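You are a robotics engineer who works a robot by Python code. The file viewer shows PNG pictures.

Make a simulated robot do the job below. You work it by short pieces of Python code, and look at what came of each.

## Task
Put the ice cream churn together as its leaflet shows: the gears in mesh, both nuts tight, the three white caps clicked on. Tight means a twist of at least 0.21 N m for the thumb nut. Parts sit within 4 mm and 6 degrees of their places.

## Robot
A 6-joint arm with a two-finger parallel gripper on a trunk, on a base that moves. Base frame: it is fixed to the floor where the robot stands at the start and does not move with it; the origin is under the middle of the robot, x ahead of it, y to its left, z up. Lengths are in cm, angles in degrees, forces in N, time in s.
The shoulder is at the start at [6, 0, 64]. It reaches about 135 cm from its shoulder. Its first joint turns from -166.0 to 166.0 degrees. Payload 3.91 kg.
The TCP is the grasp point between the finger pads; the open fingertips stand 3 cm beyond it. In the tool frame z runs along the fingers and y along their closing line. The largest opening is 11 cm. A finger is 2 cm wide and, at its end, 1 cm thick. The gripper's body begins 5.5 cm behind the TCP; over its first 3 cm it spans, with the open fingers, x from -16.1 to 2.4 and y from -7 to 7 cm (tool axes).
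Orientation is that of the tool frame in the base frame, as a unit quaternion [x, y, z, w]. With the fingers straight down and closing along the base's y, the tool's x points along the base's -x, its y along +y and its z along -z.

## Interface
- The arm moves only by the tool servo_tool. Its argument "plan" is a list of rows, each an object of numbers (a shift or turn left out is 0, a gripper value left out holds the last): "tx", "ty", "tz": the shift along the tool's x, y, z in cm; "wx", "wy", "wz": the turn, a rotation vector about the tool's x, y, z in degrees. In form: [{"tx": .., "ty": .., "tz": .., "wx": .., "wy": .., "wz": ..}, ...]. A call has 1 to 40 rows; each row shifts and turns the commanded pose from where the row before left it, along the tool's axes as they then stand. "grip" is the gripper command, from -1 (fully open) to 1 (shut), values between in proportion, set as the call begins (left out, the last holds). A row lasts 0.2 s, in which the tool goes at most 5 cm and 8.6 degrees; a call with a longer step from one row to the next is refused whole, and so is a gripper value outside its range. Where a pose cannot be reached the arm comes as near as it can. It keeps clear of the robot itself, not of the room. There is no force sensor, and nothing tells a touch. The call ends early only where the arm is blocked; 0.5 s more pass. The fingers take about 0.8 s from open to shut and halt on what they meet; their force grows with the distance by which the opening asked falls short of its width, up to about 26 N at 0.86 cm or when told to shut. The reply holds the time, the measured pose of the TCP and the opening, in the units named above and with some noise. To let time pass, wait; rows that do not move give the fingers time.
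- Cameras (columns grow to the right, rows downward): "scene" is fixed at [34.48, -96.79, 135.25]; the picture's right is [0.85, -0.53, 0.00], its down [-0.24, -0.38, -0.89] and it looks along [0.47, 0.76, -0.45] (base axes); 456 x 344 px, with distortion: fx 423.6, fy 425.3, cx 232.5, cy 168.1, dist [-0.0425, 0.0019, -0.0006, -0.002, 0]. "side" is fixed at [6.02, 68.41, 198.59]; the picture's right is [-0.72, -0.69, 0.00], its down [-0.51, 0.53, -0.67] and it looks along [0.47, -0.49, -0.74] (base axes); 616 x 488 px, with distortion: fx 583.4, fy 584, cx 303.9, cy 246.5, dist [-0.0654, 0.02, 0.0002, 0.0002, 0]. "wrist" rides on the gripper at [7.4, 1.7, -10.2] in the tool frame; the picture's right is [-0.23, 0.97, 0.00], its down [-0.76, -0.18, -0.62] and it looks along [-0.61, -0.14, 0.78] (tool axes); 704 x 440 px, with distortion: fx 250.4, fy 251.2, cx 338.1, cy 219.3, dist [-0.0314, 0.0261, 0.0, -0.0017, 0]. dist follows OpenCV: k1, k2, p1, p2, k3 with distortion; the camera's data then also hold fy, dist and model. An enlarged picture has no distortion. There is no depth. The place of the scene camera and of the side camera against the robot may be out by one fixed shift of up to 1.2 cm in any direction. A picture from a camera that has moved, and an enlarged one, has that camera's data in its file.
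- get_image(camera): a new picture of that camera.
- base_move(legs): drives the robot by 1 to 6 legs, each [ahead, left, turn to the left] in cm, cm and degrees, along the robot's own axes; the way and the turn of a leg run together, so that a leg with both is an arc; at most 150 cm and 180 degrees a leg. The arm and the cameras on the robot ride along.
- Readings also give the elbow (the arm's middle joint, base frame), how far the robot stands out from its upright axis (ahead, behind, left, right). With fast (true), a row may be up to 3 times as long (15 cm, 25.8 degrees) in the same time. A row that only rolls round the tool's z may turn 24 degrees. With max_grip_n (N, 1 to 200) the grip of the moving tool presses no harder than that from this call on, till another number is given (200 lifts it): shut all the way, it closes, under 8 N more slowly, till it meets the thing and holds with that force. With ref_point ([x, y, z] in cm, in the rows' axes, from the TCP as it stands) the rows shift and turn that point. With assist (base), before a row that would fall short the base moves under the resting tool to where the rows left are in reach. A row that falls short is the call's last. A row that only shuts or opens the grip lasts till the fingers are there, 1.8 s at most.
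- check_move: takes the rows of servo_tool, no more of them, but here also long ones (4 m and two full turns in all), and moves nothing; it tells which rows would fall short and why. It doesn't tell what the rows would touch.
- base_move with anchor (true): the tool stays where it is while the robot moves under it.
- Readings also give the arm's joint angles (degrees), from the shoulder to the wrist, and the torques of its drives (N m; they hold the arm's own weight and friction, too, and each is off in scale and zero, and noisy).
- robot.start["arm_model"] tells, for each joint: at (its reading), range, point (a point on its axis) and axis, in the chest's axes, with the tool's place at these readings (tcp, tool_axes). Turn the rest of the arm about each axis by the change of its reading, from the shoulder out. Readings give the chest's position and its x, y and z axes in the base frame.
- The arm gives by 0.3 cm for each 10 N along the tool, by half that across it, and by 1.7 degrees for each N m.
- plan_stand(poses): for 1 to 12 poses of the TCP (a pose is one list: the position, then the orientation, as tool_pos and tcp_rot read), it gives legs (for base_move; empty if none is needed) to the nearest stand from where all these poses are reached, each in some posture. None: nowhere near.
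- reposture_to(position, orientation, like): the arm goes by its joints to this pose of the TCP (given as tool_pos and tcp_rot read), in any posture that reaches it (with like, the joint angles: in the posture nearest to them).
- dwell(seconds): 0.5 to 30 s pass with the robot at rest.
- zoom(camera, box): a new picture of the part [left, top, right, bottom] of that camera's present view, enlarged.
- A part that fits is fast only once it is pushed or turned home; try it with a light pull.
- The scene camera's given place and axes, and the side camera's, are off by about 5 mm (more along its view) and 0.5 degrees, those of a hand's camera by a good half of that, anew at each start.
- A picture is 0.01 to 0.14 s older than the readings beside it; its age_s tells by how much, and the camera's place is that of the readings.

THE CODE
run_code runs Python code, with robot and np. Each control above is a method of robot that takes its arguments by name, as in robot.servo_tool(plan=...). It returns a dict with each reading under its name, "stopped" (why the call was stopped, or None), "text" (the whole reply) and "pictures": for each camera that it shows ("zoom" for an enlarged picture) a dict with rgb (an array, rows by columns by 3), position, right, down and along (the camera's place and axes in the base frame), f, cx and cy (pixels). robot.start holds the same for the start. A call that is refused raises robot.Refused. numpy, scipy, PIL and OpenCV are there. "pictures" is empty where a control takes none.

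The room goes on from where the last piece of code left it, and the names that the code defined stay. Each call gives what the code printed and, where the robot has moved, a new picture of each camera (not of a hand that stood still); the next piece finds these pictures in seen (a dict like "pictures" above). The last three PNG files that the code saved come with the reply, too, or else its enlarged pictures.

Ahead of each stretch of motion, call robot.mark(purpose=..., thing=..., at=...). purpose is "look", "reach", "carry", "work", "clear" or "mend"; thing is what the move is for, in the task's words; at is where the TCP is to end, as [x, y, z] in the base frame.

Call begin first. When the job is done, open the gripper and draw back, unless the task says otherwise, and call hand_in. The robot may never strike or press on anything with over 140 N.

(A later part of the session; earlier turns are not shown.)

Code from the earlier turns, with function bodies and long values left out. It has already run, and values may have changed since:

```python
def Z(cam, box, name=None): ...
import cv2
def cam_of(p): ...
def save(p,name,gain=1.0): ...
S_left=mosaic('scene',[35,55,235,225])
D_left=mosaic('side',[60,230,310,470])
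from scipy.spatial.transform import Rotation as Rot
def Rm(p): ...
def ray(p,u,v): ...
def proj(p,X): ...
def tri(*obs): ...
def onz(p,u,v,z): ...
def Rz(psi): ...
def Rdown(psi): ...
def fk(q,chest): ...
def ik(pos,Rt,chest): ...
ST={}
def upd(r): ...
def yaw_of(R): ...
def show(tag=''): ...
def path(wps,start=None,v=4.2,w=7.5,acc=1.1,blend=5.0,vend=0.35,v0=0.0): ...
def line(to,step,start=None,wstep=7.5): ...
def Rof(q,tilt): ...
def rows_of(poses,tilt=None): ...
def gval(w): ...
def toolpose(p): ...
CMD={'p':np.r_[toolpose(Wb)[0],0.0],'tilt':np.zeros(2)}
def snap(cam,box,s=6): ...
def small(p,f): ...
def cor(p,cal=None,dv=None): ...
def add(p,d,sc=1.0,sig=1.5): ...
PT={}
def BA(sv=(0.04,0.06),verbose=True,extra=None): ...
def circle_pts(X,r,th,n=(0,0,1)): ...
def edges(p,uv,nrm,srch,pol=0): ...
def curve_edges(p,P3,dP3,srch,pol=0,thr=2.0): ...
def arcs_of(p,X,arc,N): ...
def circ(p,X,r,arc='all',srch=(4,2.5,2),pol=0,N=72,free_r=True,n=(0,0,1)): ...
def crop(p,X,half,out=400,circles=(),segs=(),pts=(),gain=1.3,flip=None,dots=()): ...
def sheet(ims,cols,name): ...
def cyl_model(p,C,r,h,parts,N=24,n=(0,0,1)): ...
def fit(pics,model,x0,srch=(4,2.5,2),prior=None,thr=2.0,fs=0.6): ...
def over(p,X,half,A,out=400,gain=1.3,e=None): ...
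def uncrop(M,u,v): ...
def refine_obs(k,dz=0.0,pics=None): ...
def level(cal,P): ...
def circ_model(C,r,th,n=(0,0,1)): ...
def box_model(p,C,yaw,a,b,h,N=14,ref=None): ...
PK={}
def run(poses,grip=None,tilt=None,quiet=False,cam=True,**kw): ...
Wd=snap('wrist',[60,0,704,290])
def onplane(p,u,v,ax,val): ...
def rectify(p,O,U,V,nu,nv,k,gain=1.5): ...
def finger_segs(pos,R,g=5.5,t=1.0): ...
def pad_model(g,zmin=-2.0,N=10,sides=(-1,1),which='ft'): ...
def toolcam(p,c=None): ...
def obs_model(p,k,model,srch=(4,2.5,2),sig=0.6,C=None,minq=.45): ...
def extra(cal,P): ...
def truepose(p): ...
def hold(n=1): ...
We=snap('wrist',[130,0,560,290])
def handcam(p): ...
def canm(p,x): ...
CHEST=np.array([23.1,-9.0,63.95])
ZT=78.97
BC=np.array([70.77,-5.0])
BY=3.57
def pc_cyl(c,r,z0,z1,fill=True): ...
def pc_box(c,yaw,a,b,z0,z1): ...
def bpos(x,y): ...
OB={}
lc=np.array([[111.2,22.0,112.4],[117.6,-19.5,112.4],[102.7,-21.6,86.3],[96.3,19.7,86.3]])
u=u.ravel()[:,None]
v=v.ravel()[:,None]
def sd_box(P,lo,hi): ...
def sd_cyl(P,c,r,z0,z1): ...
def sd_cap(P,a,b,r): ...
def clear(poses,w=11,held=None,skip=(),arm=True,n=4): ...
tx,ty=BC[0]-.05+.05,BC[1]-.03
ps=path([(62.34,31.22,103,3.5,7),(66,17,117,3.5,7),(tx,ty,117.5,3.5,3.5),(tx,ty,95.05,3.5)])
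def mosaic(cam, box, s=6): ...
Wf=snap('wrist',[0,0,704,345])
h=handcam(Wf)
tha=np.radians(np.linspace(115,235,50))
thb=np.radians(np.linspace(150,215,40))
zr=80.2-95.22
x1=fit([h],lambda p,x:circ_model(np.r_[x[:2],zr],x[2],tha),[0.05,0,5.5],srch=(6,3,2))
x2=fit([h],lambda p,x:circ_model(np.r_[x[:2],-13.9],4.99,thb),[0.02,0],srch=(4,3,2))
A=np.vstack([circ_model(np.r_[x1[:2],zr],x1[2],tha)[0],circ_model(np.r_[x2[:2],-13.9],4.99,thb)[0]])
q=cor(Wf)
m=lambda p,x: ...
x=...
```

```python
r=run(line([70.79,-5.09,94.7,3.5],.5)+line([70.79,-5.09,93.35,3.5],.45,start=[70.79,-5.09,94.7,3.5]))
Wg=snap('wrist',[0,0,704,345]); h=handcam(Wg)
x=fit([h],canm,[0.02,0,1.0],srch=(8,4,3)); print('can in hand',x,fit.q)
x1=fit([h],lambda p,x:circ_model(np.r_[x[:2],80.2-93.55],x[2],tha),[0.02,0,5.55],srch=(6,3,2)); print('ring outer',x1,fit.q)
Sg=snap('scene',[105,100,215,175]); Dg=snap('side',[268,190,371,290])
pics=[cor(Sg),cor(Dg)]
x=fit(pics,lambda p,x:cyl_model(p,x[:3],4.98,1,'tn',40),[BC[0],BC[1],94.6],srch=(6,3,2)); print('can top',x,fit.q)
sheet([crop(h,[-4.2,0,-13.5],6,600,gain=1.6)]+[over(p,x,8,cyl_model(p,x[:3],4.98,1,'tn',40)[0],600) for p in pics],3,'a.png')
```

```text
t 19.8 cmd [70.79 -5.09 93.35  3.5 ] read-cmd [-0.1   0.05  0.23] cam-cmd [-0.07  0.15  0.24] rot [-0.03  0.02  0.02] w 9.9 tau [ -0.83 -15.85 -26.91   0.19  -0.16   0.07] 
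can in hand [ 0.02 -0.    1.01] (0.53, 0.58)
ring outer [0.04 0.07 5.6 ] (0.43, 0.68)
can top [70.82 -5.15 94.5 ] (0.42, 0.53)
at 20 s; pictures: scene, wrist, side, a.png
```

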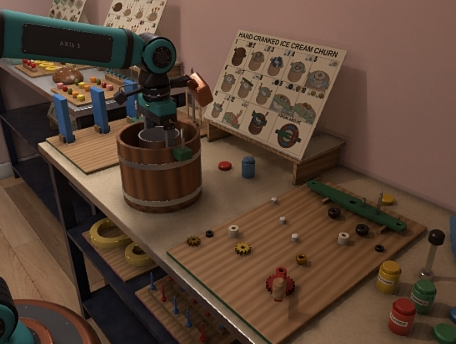

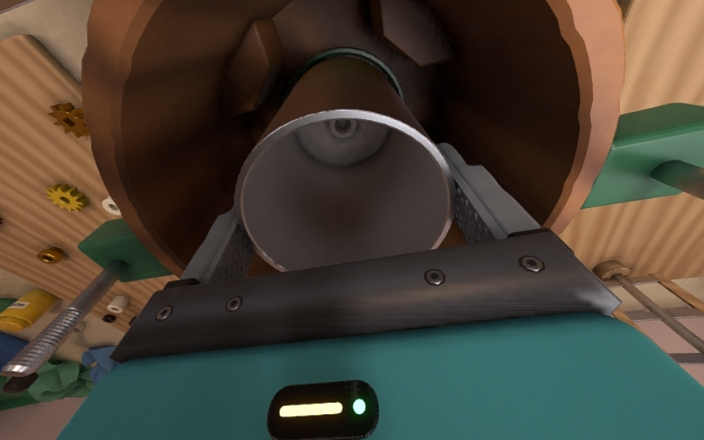

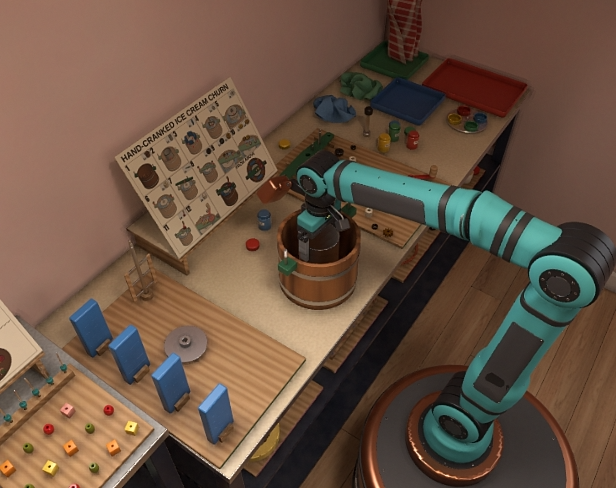

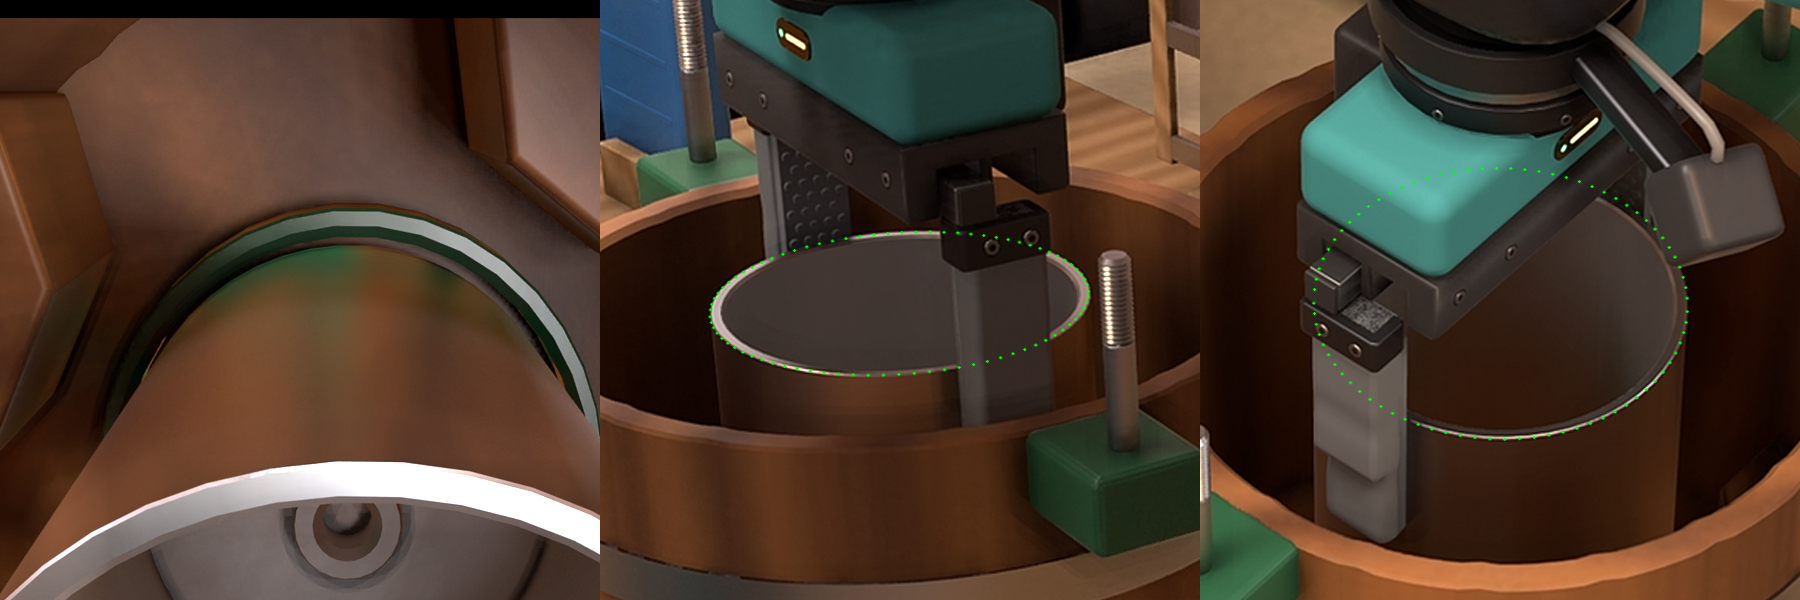

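```python
r=run(line([70.78,-5.03,93.08,3.5],.3))
Sg=snap('scene',[115,105,205,165]); Dg=snap('side',[268,205,371,286]); pics=[cor(Sg),cor(Dg)]
x=fit(pics,lambda p,x:cyl_model(p,x[:3],4.98,1,'tn',40),[BC[0],BC[1],94.4],srch=(5,3,2)); print('can top',x,fit.q)
ims=[over(p,x,8,cyl_model(p,x[:3],4.98,1,'tn',40)[0],500) for p in pics]
# packs again with the present calibration, as rounded boxes
def rbox_model(p,C,yaw,a,b,h,rr=.3,N=12,ref=None,n=None,bottom=False,vert=(.1,.85)):
    """silhouette of a box with rounded edges; C top centre; a along yaw, b across"""
    R=Rz(yaw) if n is None else Rot.from_rotvec([-n[1],n[0],0])*Rz(yaw)
    C0,y0=(C,yaw) if ref is None else ref; v0=Rz(y0).inv().apply(np.array(p['position'])-C0)
    v=R.inv().apply(np.array(p['position'])-C)
    cs=np.array([[1,1],[-1,1],[-1,-1],[1,-1]])*[a-rr,b-rr]; nf=np.array([[0,1,0],[-1,0,0],[0,-1,0],[1,0,0]],float)
    vis=[v0@nf[i]>(3.45,1.05)[i%2] for i in range(4)]
    A=[];B=[];O=[]
    def edge(P0,P1,out,t):
        d=(P1-P0)/np.linalg.norm(P1-P0); w=v-P0; w=w-(w@d)*d; D=np.linalg.norm(w); w/=D; m=np.cross(d,w); m*=np.sign(m@out)
        m=m*np.sqrt(1-(rr/D)**2)+w*rr/D; P=P0+(P1-P0)*t[:,None]+rr*m; A.append(P); B.append(P+d*1e-3); O.append(np.tile(m,(len(t),1)))
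    for i in range(4):
        j=(i+1)%4; t=np.linspace(.08,.92,N if i%2 else N//2)
        if not vis[i]: edge(np.r_[cs[i],-rr],np.r_[cs[j],-rr],nf[i]+[0,0,1],t)
        elif bottom: edge(np.r_[cs[i],rr-h],np.r_[cs[j],rr-h],nf[i]-[0,0,1],t)
        if vis[i]!=vis[j]: edge(np.r_[cs[j],0],np.r_[cs[j],-h],nf[i]+nf[j],np.linspace(*vert,N+4))
    return R.apply(np.vstack(A))+C,R.apply(np.vstack(B))+C,R.apply(np.vstack(O))
for k,ws in (('p1',(Wd,We)),('p2',(Wd,)),('p3',()),('p4',())):
    pics=[cor(p) for p in (D_left,S_left)+ws]
    m=lambda p,x:rbox_model(p,x[:3],x[3],x[4],x[5],15,ref=(PT[k],9.1))
    x=fit(pics,m,np.r_[PT[k][:2],93.97,9.1,1.05,3.45],srch=(5,3,2)); print(k,x,fit.q); PK[k]=x
    if k=='p1': ims+=[over(p,x[:3]-[0,0,2],6,m(p,x)[0],500) for p in pics]
sheet(ims,3,'a.png')
```

```text
t 20.5 cmd [70.78 -5.03 93.08  3.5 ] read-cmd [-0.05  0.07  0.24] cam-cmd [-0.17  0.16  0.25] rot [ 0.03  0.04 -0.  ] w 9.9 tau [ -0.97 -16.5  -26.58   0.02  -0.36   0.  ] 
can top [70.77 -5.05 94.29] (0.52, 0.41)
p1 [56.78 41.11 93.97  9.17  1.06  3.38] (0.16, 0.49)
p2 [69.14 43.1  93.97  9.45  1.07  3.38] (0.18, 0.65)
p3 [81.51 45.1  93.96  8.77  1.12  3.33] (0.21, 0.81)
p4 [93.86 47.08 93.98  8.91  1.11  3.34] (0.18, 0.87)
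at 20 s; pictures: scene, wrist, side, a.png
```

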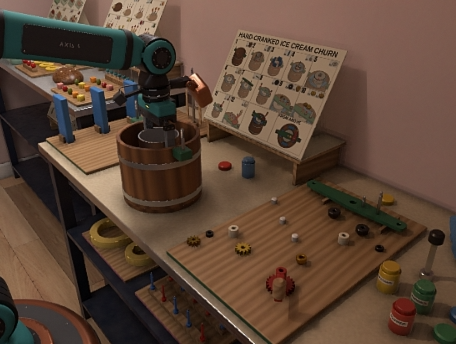

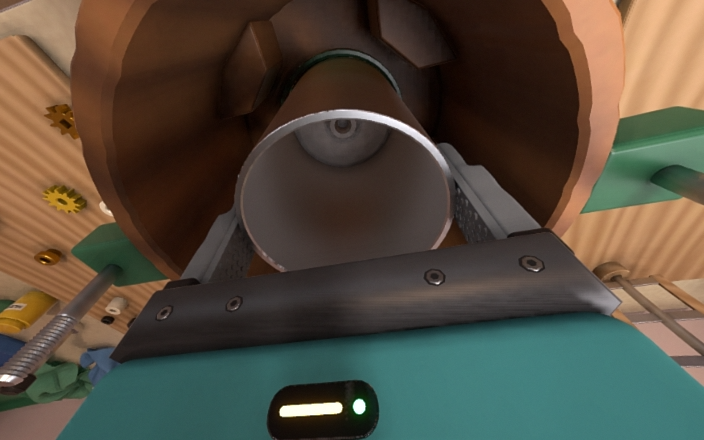

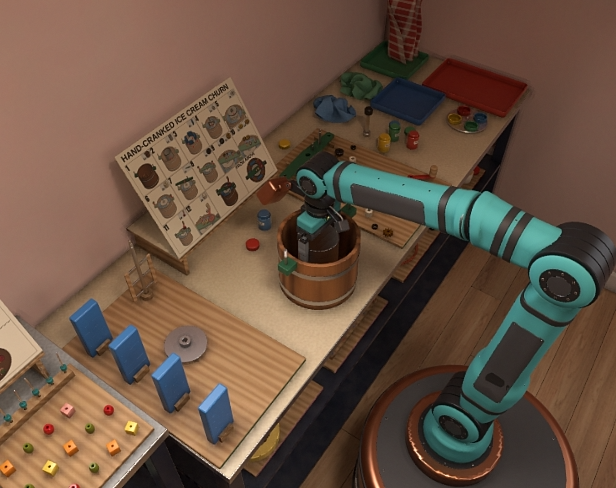

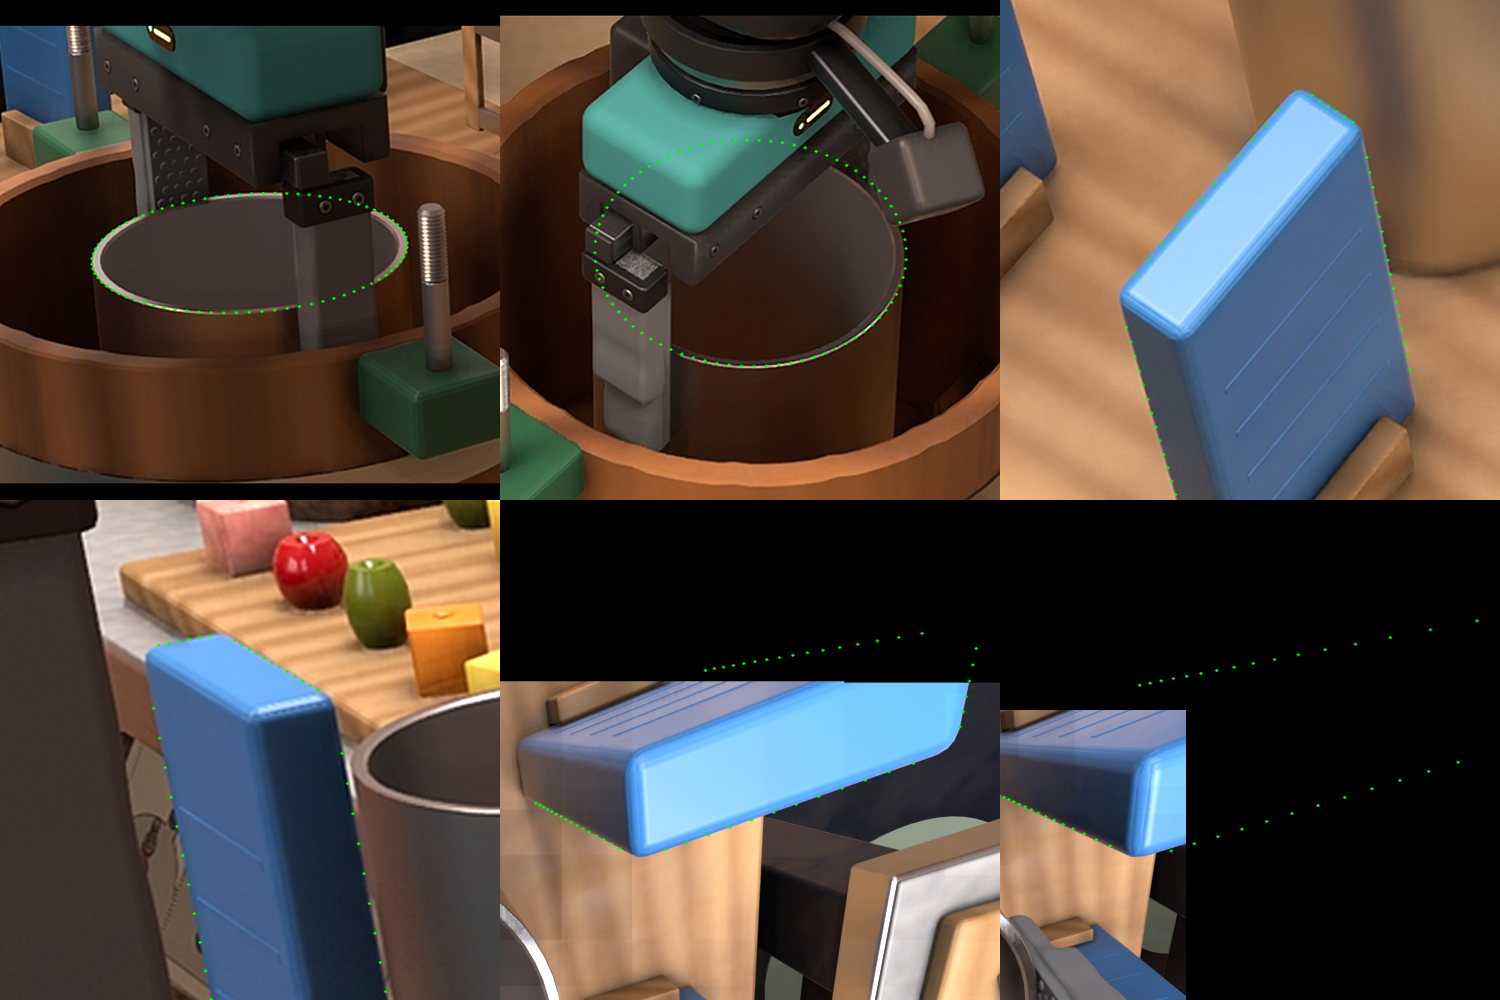

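```python
OFF=np.array([-0.04,0.05,0.2])
def dirv(a): return np.array([np.cos(np.radians(a)),np.sin(np.radians(a))])
OB['can']=pc_cyl(BC,5.0,85,94.3,False)
def pack_grasp(k,off): 
    xy=PK[k][:2]+off*dirv(9.1); return np.r_[xy,95.22]-OFF
g=pack_grasp('p1',-.65)
c=CMD['p']
robot.mark(purpose='clear',thing='the can',at=[c[0],c[1],103])
r=run(hold(),grip=11)
robot.mark(purpose='reach',thing='ice pack 1',at=list(g+OFF))
ps=path([(c[0],c[1],105,3.5,5.5),(g[0],g[1],103,9.1,4.5),(g[0],g[1],g[2],9.1)])
clear(ps,11)
r=run(ps)
r=run(hold(),grip=0)
Wh=snap('wrist',[130,0,560,290]); save(small(Wh,.5),'a.png',1.2)
Sg=snap('scene',[115,105,205,165]); Dg=snap('side',[268,205,371,286]); pics=[cor(Sg),cor(Dg)]
x=fit(pics,lambda p,x:cyl_model(p,x[:3],4.98,1,'tn',40),[BC[0],BC[1],94.3],srch=(5,3,2)); print('can top',x,fit.q); CAN=x.copy()
sheet([over(p,x,8,cyl_model(p,x[:3],4.98,1,'tn',40)[0],500) for p in pics],2,'b.png')
```

```text
t 21.2 cmd [70.78 -5.03 93.08  3.5 ] read-cmd [-0.15  0.01  0.19] cam-cmd [-0.16  0.18  0.22] rot [-0.06  0.03  0.05] w 11.0 tau [  0.38 -14.99 -25.06   0.05  -0.41   0.03] 
rows 21 clear: [('finger', 'can', 0.47, 0.0), ('finger', 'bucket', 1.94, 0.0), ('finger', 'studL', 1.96, 6.5), ('finger', 'p1', 2.03, 19.5)]
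t 26.4 cmd [56.18 40.96 95.02  9.1 ] read-cmd [0.01 0.2  0.28] cam-cmd [-0.07  0.33  0.1 ] rot [ 0.11  0.35 -0.1 ] w 11.0 tau [  0.13 -28.41 -24.7    0.02  -0.09  -0.05] 
t 27.7 cmd [56.18 40.96 95.02  9.1 ] read-cmd [-0.02  0.09  0.26] cam-cmd [-0.04  0.04  0.13] rot [ 0.01 -0.02 -0.11] w 6.76 tau [ -0.82 -28.51 -26.1   -0.1   -0.14   0.04] 
can top [70.76 -5.07 94.12] (0.59, 0.29)
at 28 s; pictures: scene, wrist, side, a.png, b.png
```

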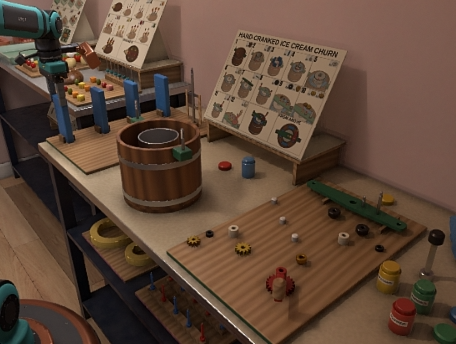

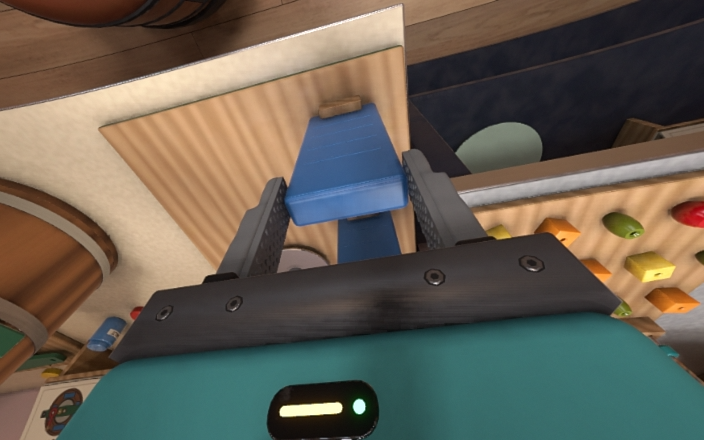

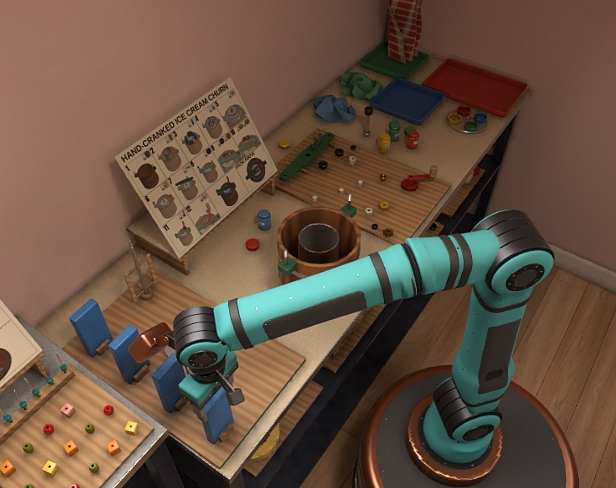

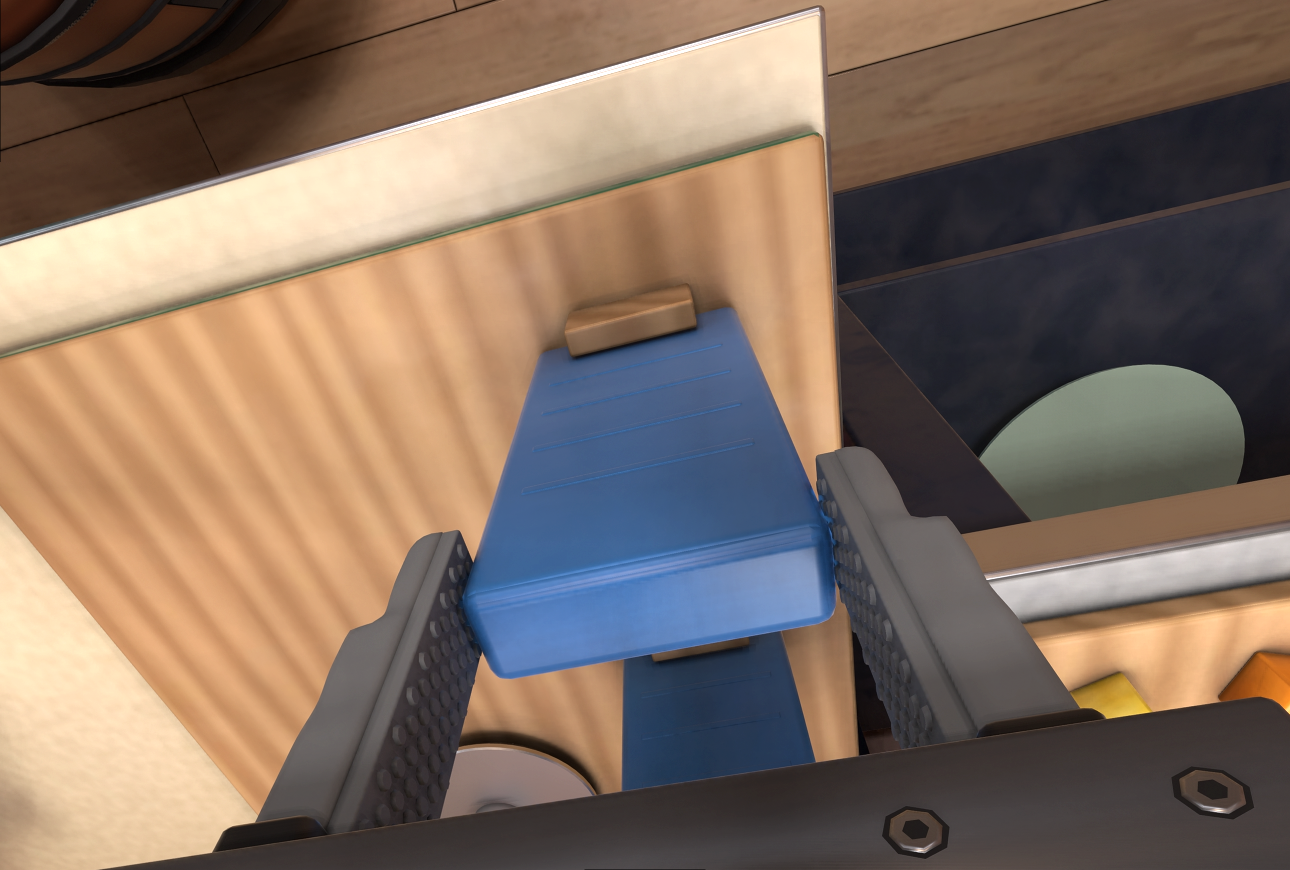

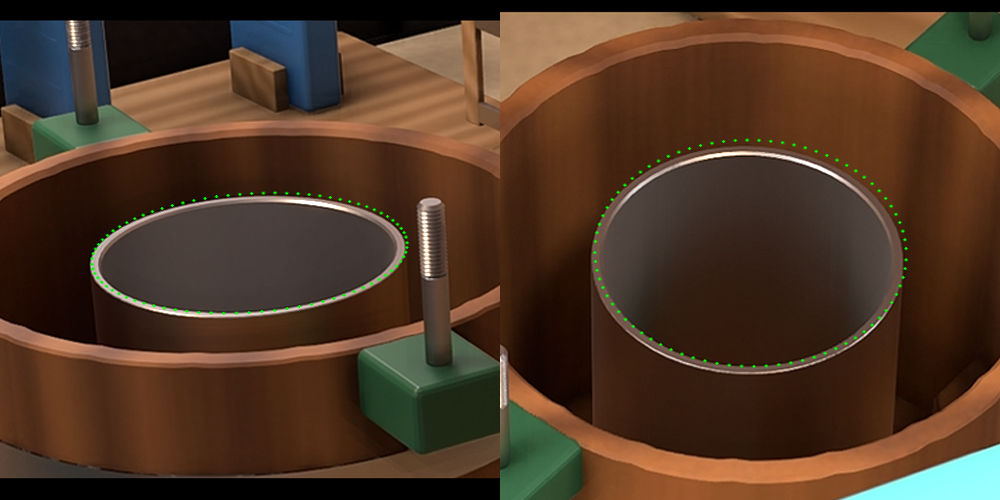

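```python
x=fit(pics,lambda p,x:cyl_model(p,x[:3],4.98,1,'tn',40),[BC[0],BC[1],93.95],srch=(3,2,2)); print('can top',x,fit.q); CAN=x.copy()
ims=[over(p,x,6,cyl_model(p,x[:3],4.98,1,'tn',40)[0],600) for p in pics]
h=handcam(Wh)
def pack_in_hand(h,off,z=-1.25):
    m=lambda p,x:rbox_model(p,x[:3],x[3],1.1,3.4,15,ref=(np.array([-off,0,z]),0),n=x[4:6],bottom=True,vert=(.2,.95))
    x=fit([h],m,[-off,0,z,0,0,0],srch=(10,5,3),prior=lambda y:np.r_[(y[2]-z)/.05,y[4:6]/.01]); print('pack in hand',x[:4],'tilt deg',np.degrees(x[4:6]),fit.q)
    return x,m(h,x)[0]
xp,A=pack_in_hand(h,-.65); ims.append(over(h,xp[:3]-[0,0,3],6,A,600,1.1))
sheet(ims,3,'a.png')
A_,B_,O_=pad_model(ST['w']/2,zmin=-2,N=20)
A_=A_[A_[:,2]<0.6]; B_=A_+[0,0,1e-3]; O_=np.tile([-1.,0,0],(len(A_),1))
e,nr,ok=curve_edges(toolcam(Wh),(A_,B_),O_,8,thr=3); print(((e-proj(toolcam(Wh),A_))*nr).sum(1))
```

```text
can top [70.75 -4.9  93.94] (0.33, 0.82)
pack in hand [ 0.66 -0.03 -1.33  0.25] tilt deg [-0.77  0.07] (0.2, 0.57)
[-1.23 -2.27 -2.26 -2.34 -1.52 -2.45 -2.27 -0.63 -2.19 -2.21 -2.2  -2.5  -2.52  3.48 -0.35 -2.34 -2.3   2.15 -2.26 -2.08  5.89 -0.46]
at 28 s; pictures: a.png
```

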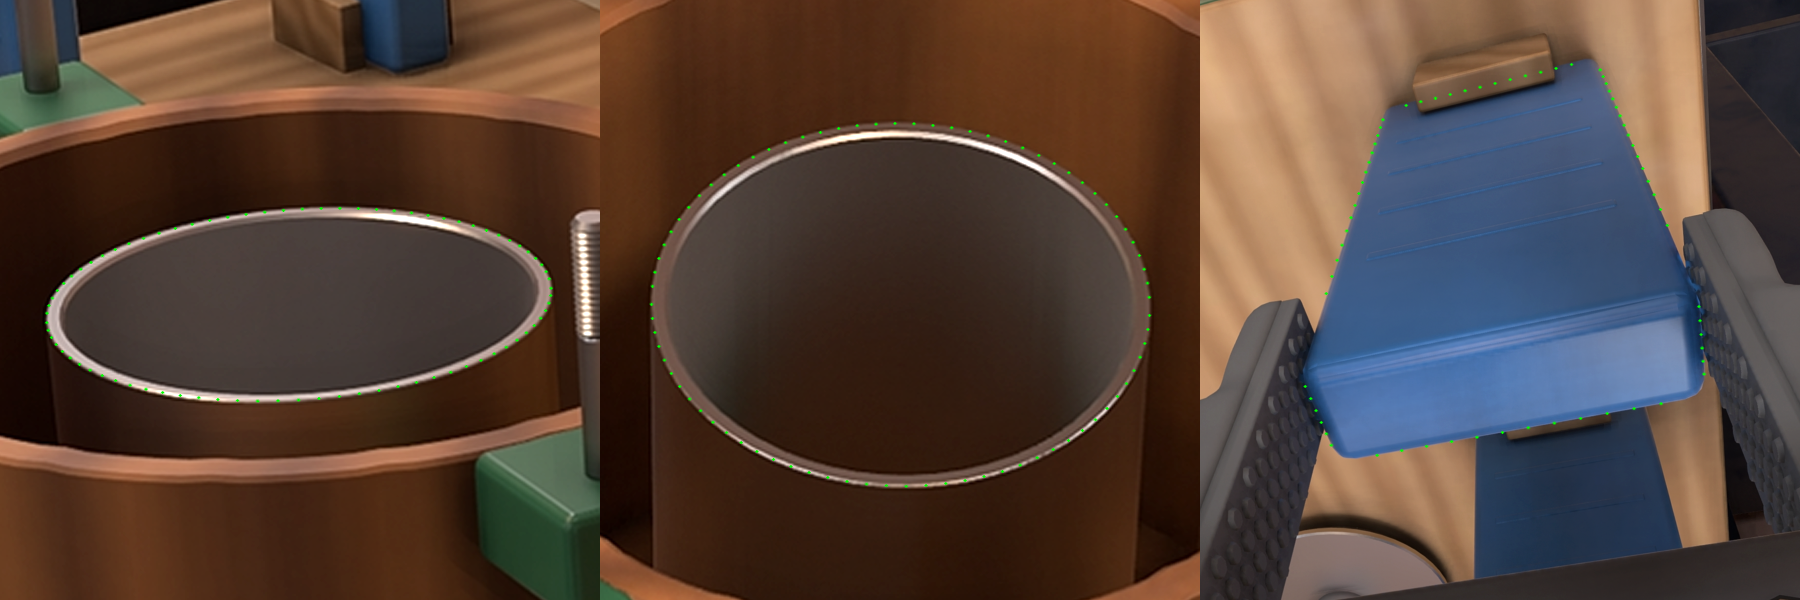

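```python
def held_pack(off): return lambda H:sd_box(H,[-off-1.1,-3.4,-16.3],[-off+1.1,3.4,-1.3])
c=CMD['p']; t=bpos(6.9-.66,0)-OFF[:2]
robot.mark(purpose='carry',thing='ice pack 1, into the far pocket',at=[t[0],t[1],95.3])
ps=path([(c[0],c[1],103,9.1,4.5),(66,24,112.6,7,10),(t[0]+.3,11,112.6,BY,9),(t[0],t[1],112.1,BY)])
clear(ps,6.8,held_pack(-.66),skip=['p1'],n=6)
r=run(ps)
def fixed_pair(X,half=9):
    out=[]
    for cam in('scene','side'):
        P=dict(robot.start['pictures'][cam]); P['cam']=cam; q=cor(P); uv=proj(q,X); d=(np.array(X)-q['position'])@Rm(q)[2]; hp=half*P['f']/d
        H,W=P['rgb'].shape[:2]; hx,hy=max(hp,W/12),max(hp,H/12)
        cx_,cy_=np.clip(uv[0],hx,W-hx),np.clip(uv[1],hy,H-hy)
        out.append(snap(cam,[cx_-hx,cy_-hy,cx_+hx,cy_+hy]))
    return out
def measure_pack(off,yaw,name='a.png'):
    C=CMD['p'][:3]+OFF+Rz(yaw).apply([-off,0,-1.3])
    F=fixed_pair(C-[0,0,8],12); pics=[cor(p) for p in F]
    m=lambda p,x:rbox_model(p,x[:3],x[3],1.1,3.4,15,ref=(C,yaw),n=x[4:6],bottom=True,vert=(.2,.95))
    x=fit(pics,m,np.r_[C,yaw,0,0],srch=(6,3,2),prior=lambda y:np.r_[(y[3]-yaw)/.7,y[4:6]/.03])
    bot=x[:3]-15*np.array([x[4],x[5],1])
    print('top',x[:3],'yaw %.2f'%x[3],'tilt',np.degrees(x[4:6]),'bottom',bot,fit.q)
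    print('bucket frame: top',Rz(-BY).apply(np.r_[x[:2]-BC,0])[:2],'bottom',Rz(-BY).apply(np.r_[bot[:2]-BC,0])[:2])
    w=snap('wrist',[130,0,560,290]); h=handcam(w); xp,A=pack_in_hand(h,off,-1.3)
    sheet([over(p,C-[0,0,8],11,m(p,x)[0],600) for p in pics]+[over(h,xp[:3]-[0,0,3],6,A,600,1.1)],3,name)
    return x,bot,xp,w
x,bot,xp,Wi=measure_pack(-.66,BY)
```

```text
rows 19 clear: [('held', 'bucket', 1.08, 18.0), ('held', 'can', 1.72, 19.0), ('held', 'lugs', 3.31, 12.5), ('held', 'studL', 4.8, 13.0), ('body', 'p2', 6.52, 0.0), ('held', 'p2', 7.24, 7.0)]
t 32.0 cmd [ 77.04  -4.66 112.1    3.57] read-cmd [0.02 0.13 0.32] cam-cmd [-0.08  0.05  0.04] rot [0.05 0.07 0.06] w 6.76 tau [  0.41 -23.2  -26.6   -0.03  -0.22   0.03] 
top [ 77.71  -4.6  111.02] yaw 3.45 tilt [-0.83  0.19] bottom [77.93 -4.65 96.02] (0.3, 0.53)
bucket frame: top [ 6.95 -0.03] bottom [ 7.17 -0.1 ]
pack in hand [ 0.69 -0.04 -1.35  0.3 ] tilt deg [-0.48  0.01] (0.16, 0.69)
at 32 s; pictures: scene, wrist, side, a.png
```

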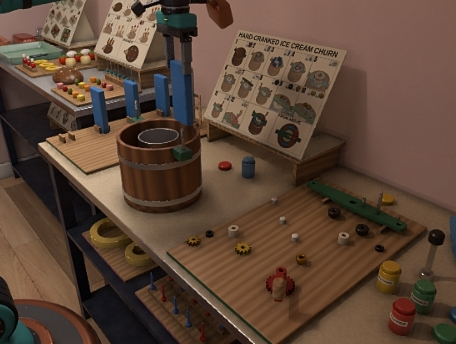

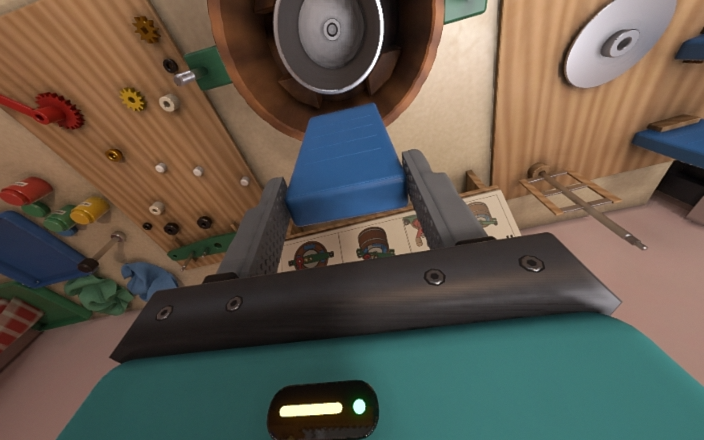

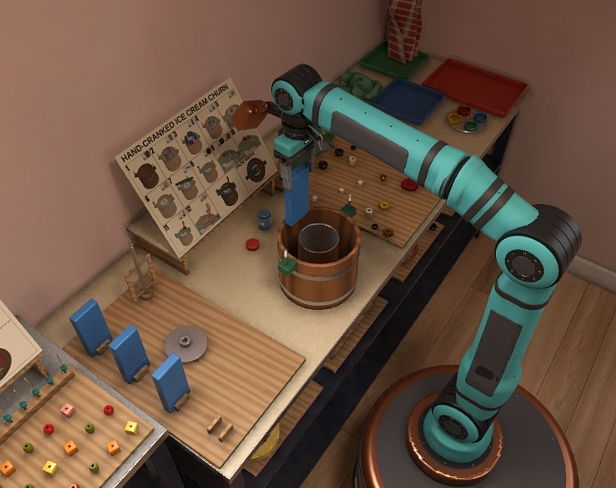

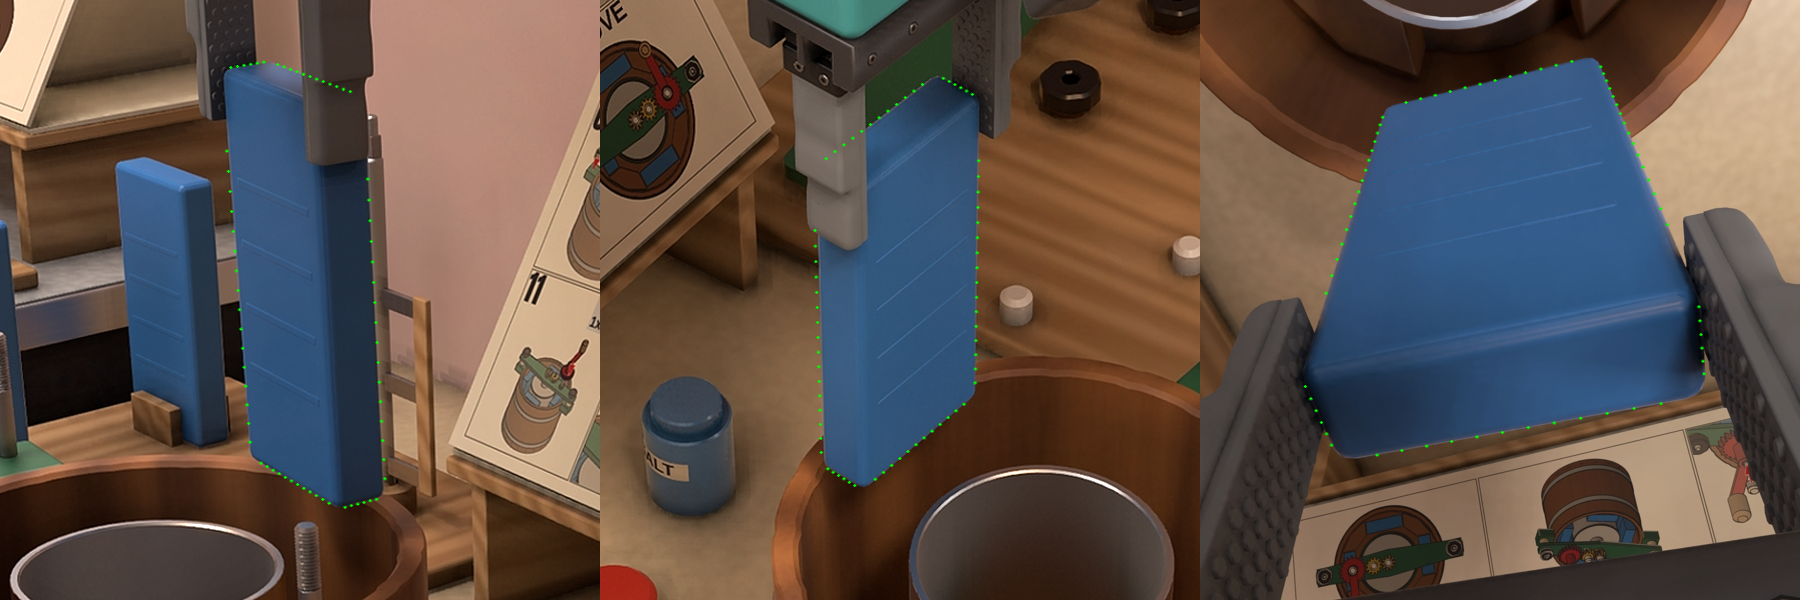

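```python
Wi=snap('wrist',[0,0,704,290])
def insert_pack(x,bot,xp,az,r_t=6.92,zfloor=78.97):
    tgt=np.r_[BC+r_t*dirv(az)]; d=tgt-bot[:2]; c=CMD['p']; dz=zfloor-bot[2]
    print('shift',d,'dz',dz)
    xy=c[:2]+d
    ps=path([(xy[0],xy[1],c[2]-1.0,c[3],.8),(xy[0],xy[1],c[2]+(85.8-bot[2]),c[3])],v=2.6,vend=.7)
    e=ps[-1]
    ps+=line([xy[0],xy[1],e[2]-1.8,c[3]],.6,start=e); e=ps[-1]
    ps+=path([(xy[0],xy[1],c[2]+dz,c[3])],start=e,v=1.5,v0=.6,vend=.2)
    return ps
ps=insert_pack(x,bot+[-.04,0,0],xp,BY); clear(ps,7.7,held_pack(-.66),skip=['p1'])
r=run(ps)
def check_pack(off,yaw,name='a.png'):
    w=snap('wrist',[130,0,560,290]); h=handcam(w)
    m=lambda p,x:tuple(a[:12] if 0 else a for a in rbox_model(p,x[:3],x[3],1.1,3.4,15,ref=(np.array([-off,0,-1.3]),0),vert=(.02,.35)))
    xp=fit([h],m,[-off,0,-1.33,0],srch=(8,4,3)); print('in hand',xp,fit.q)
    C=CMD['p'][:3]+OFF+Rz(yaw).apply([-off,0,-1.3]); F=fixed_pair(C,8)
    sheet([crop(cor(p),C,7,600,segs=[C+Rz(yaw).apply([[1.1,3.4,0],[-1.1,3.4,0],[-1.1,-3.4,0],[1.1,-3.4,0],[1.1,3.4,0]])]) for p in F]+[over(h,xp[:3]-[0,0,2],6,m(h,xp)[0],600,1.3)],3,name)
check_pack(-.66,BY)
```

```text
shift [-0.21  0.08] dz -17.05088131406002
rows 14 clear: [('finger', 'bucket', 0.18, 13.0), ('held', 'bucket', 0.58, 1.5), ('held', 'can', 0.64, 2.0), ('finger', 'can', 1.28, 14.0)]
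t 35.8 cmd [76.83 -4.58 95.05  3.57] read-cmd [-0.32  0.05  0.3 ] cam-cmd [-0.23  0.07  0.15] rot [-0.01 -0.06 -0.05] w 6.76 tau [ -0.77 -21.28 -26.18   0.09  -0.27   0.04] 
in hand [ 0.72 -0.02 -1.37  0.29] (0.33, 0.57)
at 36 s; pictures: scene, wrist, side, a.png
```

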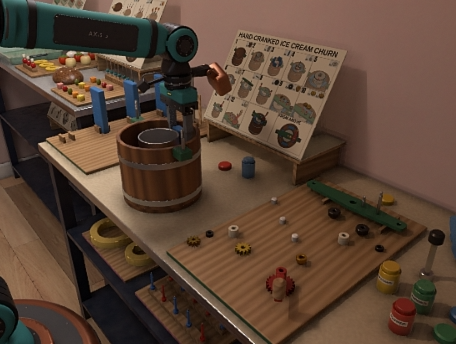

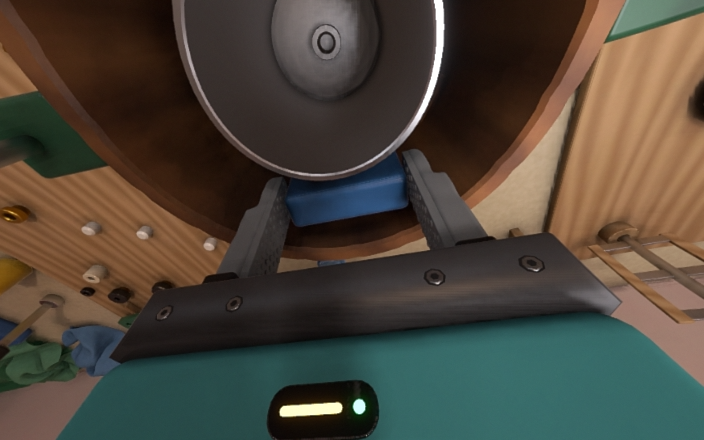

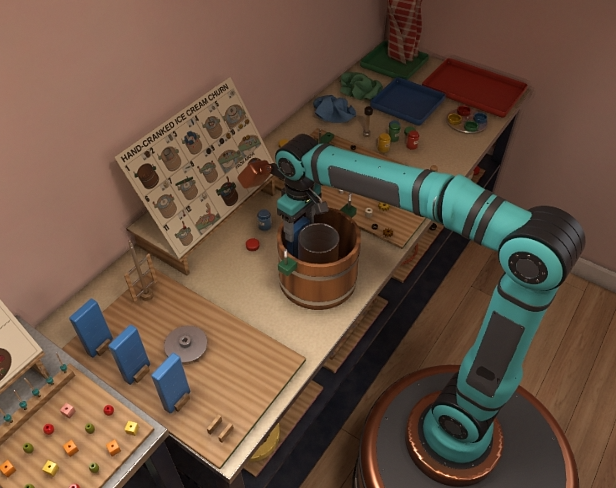

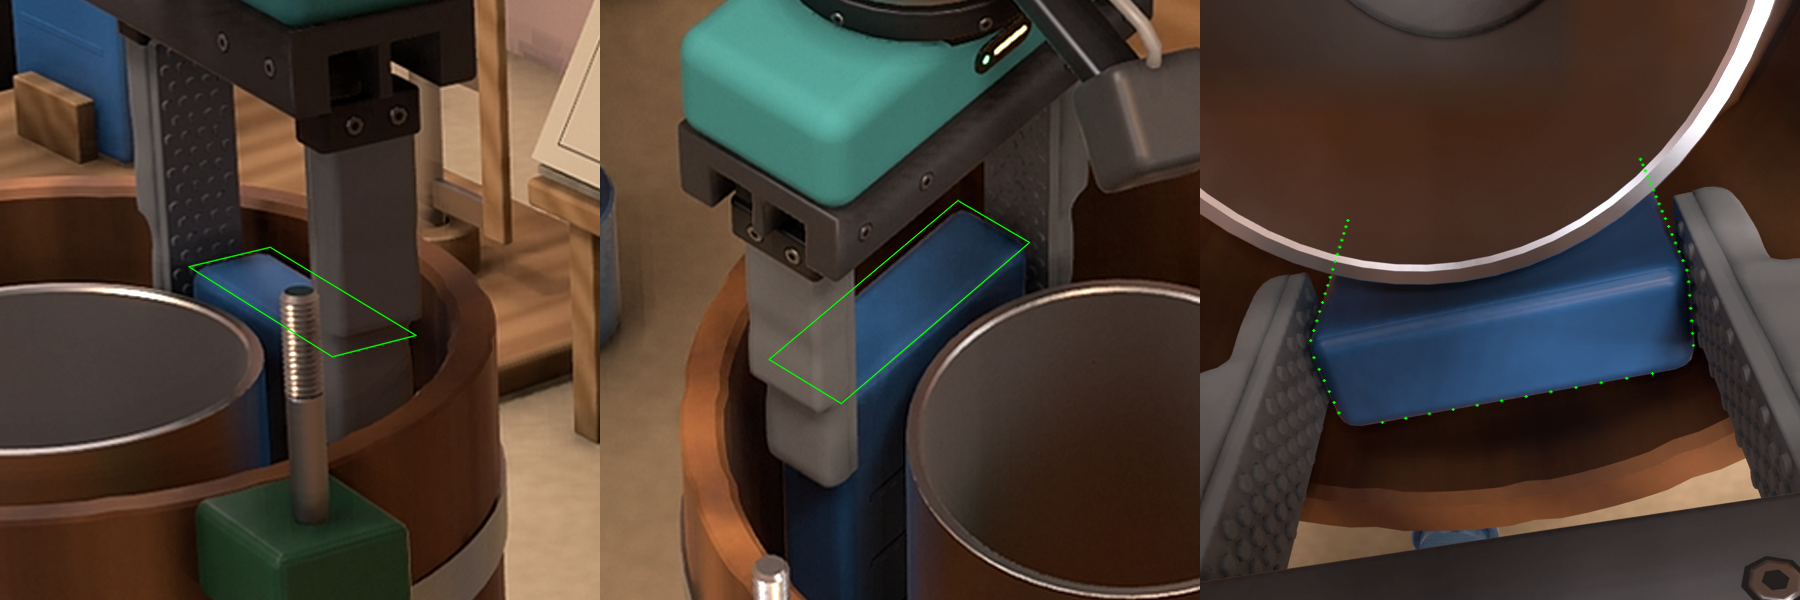

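```python
Wj=snap('wrist',[150,0,500,200])
print('wall',[onz(cor(D_left),*uv,78.17) for uv in [(0,450),(400,125)]])
OB['p1']=pc_box(bpos(6.9,0),BY,1.1,3.4,85,94)
def to_pack(k,off,prev,yaw_wp=None):
    g=pack_grasp(k,off); c=CMD['p'].copy()
    robot.mark(purpose='clear',thing=prev,at=[c[0],c[1],103])
    run(hold(),grip=7.7,quiet=True)
    ps=path([(c[0],c[1],105,c[3],5.5),(g[0],g[1],103,9.1,4.5),(g[0],g[1],g[2],9.1)])
    clear(ps,7.7,n=6); return g,ps
g,ps=to_pack('p2',.65,'ice pack 1')
robot.mark(purpose='reach',thing='ice pack 2',at=list(g+OFF))
r=run(ps); r=run(hold(),grip=0)
w=snap('wrist',[200,60,480,260]); h=handcam(w); xp,A=pack_in_hand(h,.65,-1.3)
def placed_pack(az,r_=6.9):
    C=np.r_[BC+r_*dirv(az),93.97]; F=fixed_pair(C,8); pics=[cor(p) for p in F]
    return [crop(p,C,7,600,segs=[C+Rz(az).apply([[1.1,3.4,0],[-1.1,3.4,0],[-1.1,-3.4,0],[1.1,-3.4,0],[1.1,3.4,0]])]) for p in pics]
sheet(placed_pack(BY)+[over(h,xp[:3]-[0,0,3],6,A,600,1.1)],3,'a.png')
```

```text
wall [array([112.55,  46.54,  78.17]), array([115.71,  24.02,  78.17])]
rows 21 clear: [('finger', 'bucket', 0.18, 0.0), ('finger', 'p2', 0.39, 19.5), ('finger', 'p1', 0.41, 0.0), ('finger', 'can', 1.28, 0.0), ('finger', 'studL', 3.75, 9.0), ('finger', 'lugs', 5.63, 0.0)]
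t 42.0 cmd [69.83 43.15 95.02  9.1 ] read-cmd [-0.09 -0.    0.23] cam-cmd [-0.11  0.13  0.18] rot [-0.07 -0.16 -0.  ] w 7.66 tau [ -0.5  -39.14 -24.62   0.08  -0.07   0.09] 
t 43.0 cmd [69.83 43.15 95.02  9.1 ] read-cmd [0.01 0.11 0.22] cam-cmd [-0.04  0.16  0.31] rot [-0.12  0.11 -0.06] w 6.76 tau [ -0.39 -39.41 -25.88  -0.21  -0.37   0.08] 
pack in hand [-0.59 -0.01 -1.51 -0.29] tilt deg [0.05 0.06] (0.19, 0.66)
at 43 s; pictures: scene, wrist, side, a.png
```

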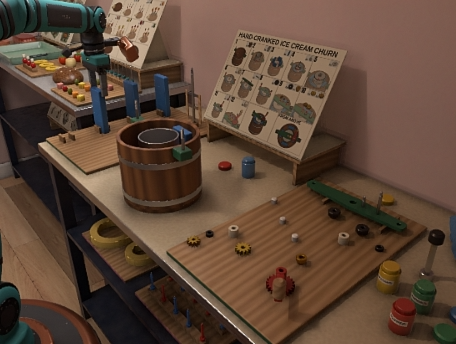

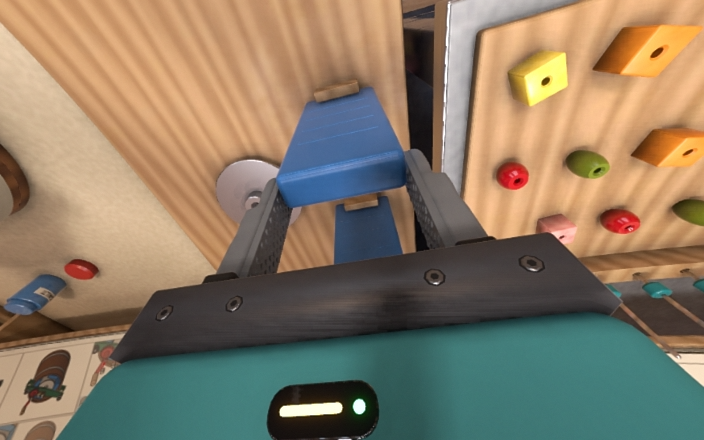

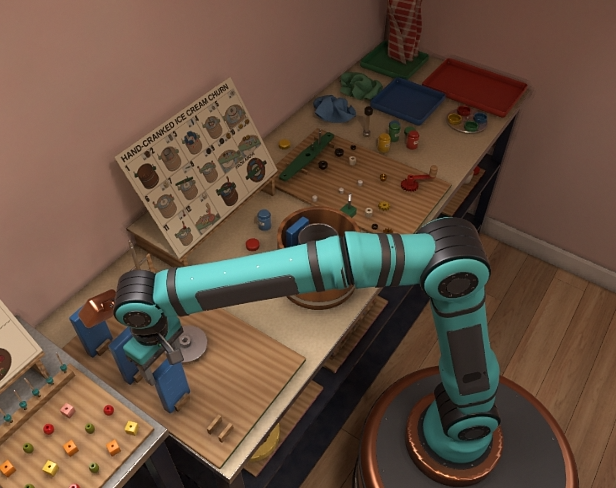

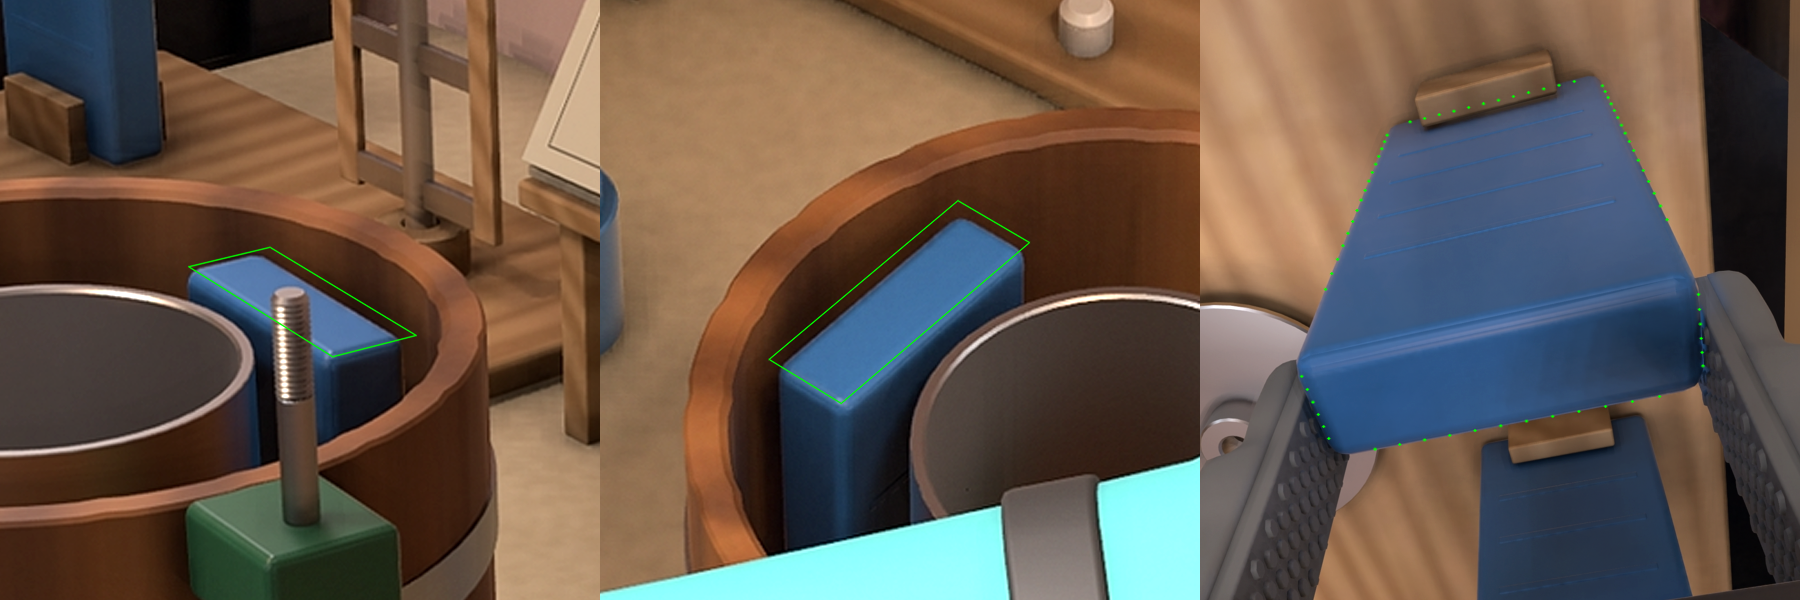

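```python
def fit_placed(az,r_=6.85,F=None,z=93.9):
    C=np.r_[BC+r_*dirv(az),z]; F=F or fixed_pair(C,8); pics=[cor(p) for p in F]
    m=lambda p,x:rbox_model(p,x[:3],x[3],1.1,3.4,15,ref=(C,az),vert=(.02,.1))
    x=fit(pics,m,np.r_[C,az],srch=(6,3,2)); print('placed: r,t',Rz(-az).apply(np.r_[x[:2]-BC,0])[:2],'z %.2f yaw %.1f'%(x[2],x[3]-az),fit.q)
    return [over(p,C,6,m(p,x)[0],450) for p in pics]
ims=fit_placed(BY,6.75); sheet(ims,2,'b.png')
c=CMD['p']; t=bpos(-6.95+.6,0)-OFF[:2]
robot.mark(purpose='carry',thing='ice pack 2, into the near pocket',at=[t[0],t[1],95.3])
ps=path([(c[0],c[1],103,9.1,4.5),(66,26,112.8,7,10),(t[0]-.5,11,112.8,BY,9),(t[0],t[1],112.3,BY)])
clear(ps,6.8,held_pack(.6),skip=['p2'],n=6)
r=run(ps)
x,bot,xp,w=measure_pack(.6,BY)
```

```text
placed: r,t [6.66 0.2 ] z 93.99 yaw 1.3 (0.25, 0.6)
rows 18 clear: [('held', 'bucket', 1.28, 17.0), ('held', 'can', 1.89, 18.0), ('held', 'lugs', 3.6, 12.0), ('held', 'studL', 4.57, 12.5), ('held', 'lid', 5.8, 0.0), ('body', 'p3', 6.52, 0.0)]
t 47.8 cmd [ 64.47  -5.45 112.3    3.57] read-cmd [-0.11  0.08  0.3 ] cam-cmd [-0.17  0.11  0.27] rot [-0.04  0.11  0.22] w 6.76 tau [ -0.81  -9.3  -25.7    0.14  -0.27   0.06] 
top [ 63.72  -5.38 111.19] yaw 3.74 tilt [-0.2   0.57] bottom [63.77 -5.53 96.19] (0.49, 0.61)
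bucket frame: top [-7.06  0.06] bottom [-7.02 -0.09]
pack in hand [-0.6  -0.   -1.47  0.06] tilt deg [0.12 0.08] (0.24, 0.87)
at 48 s; pictures: scene, wrist, side, b.png, a.png
```

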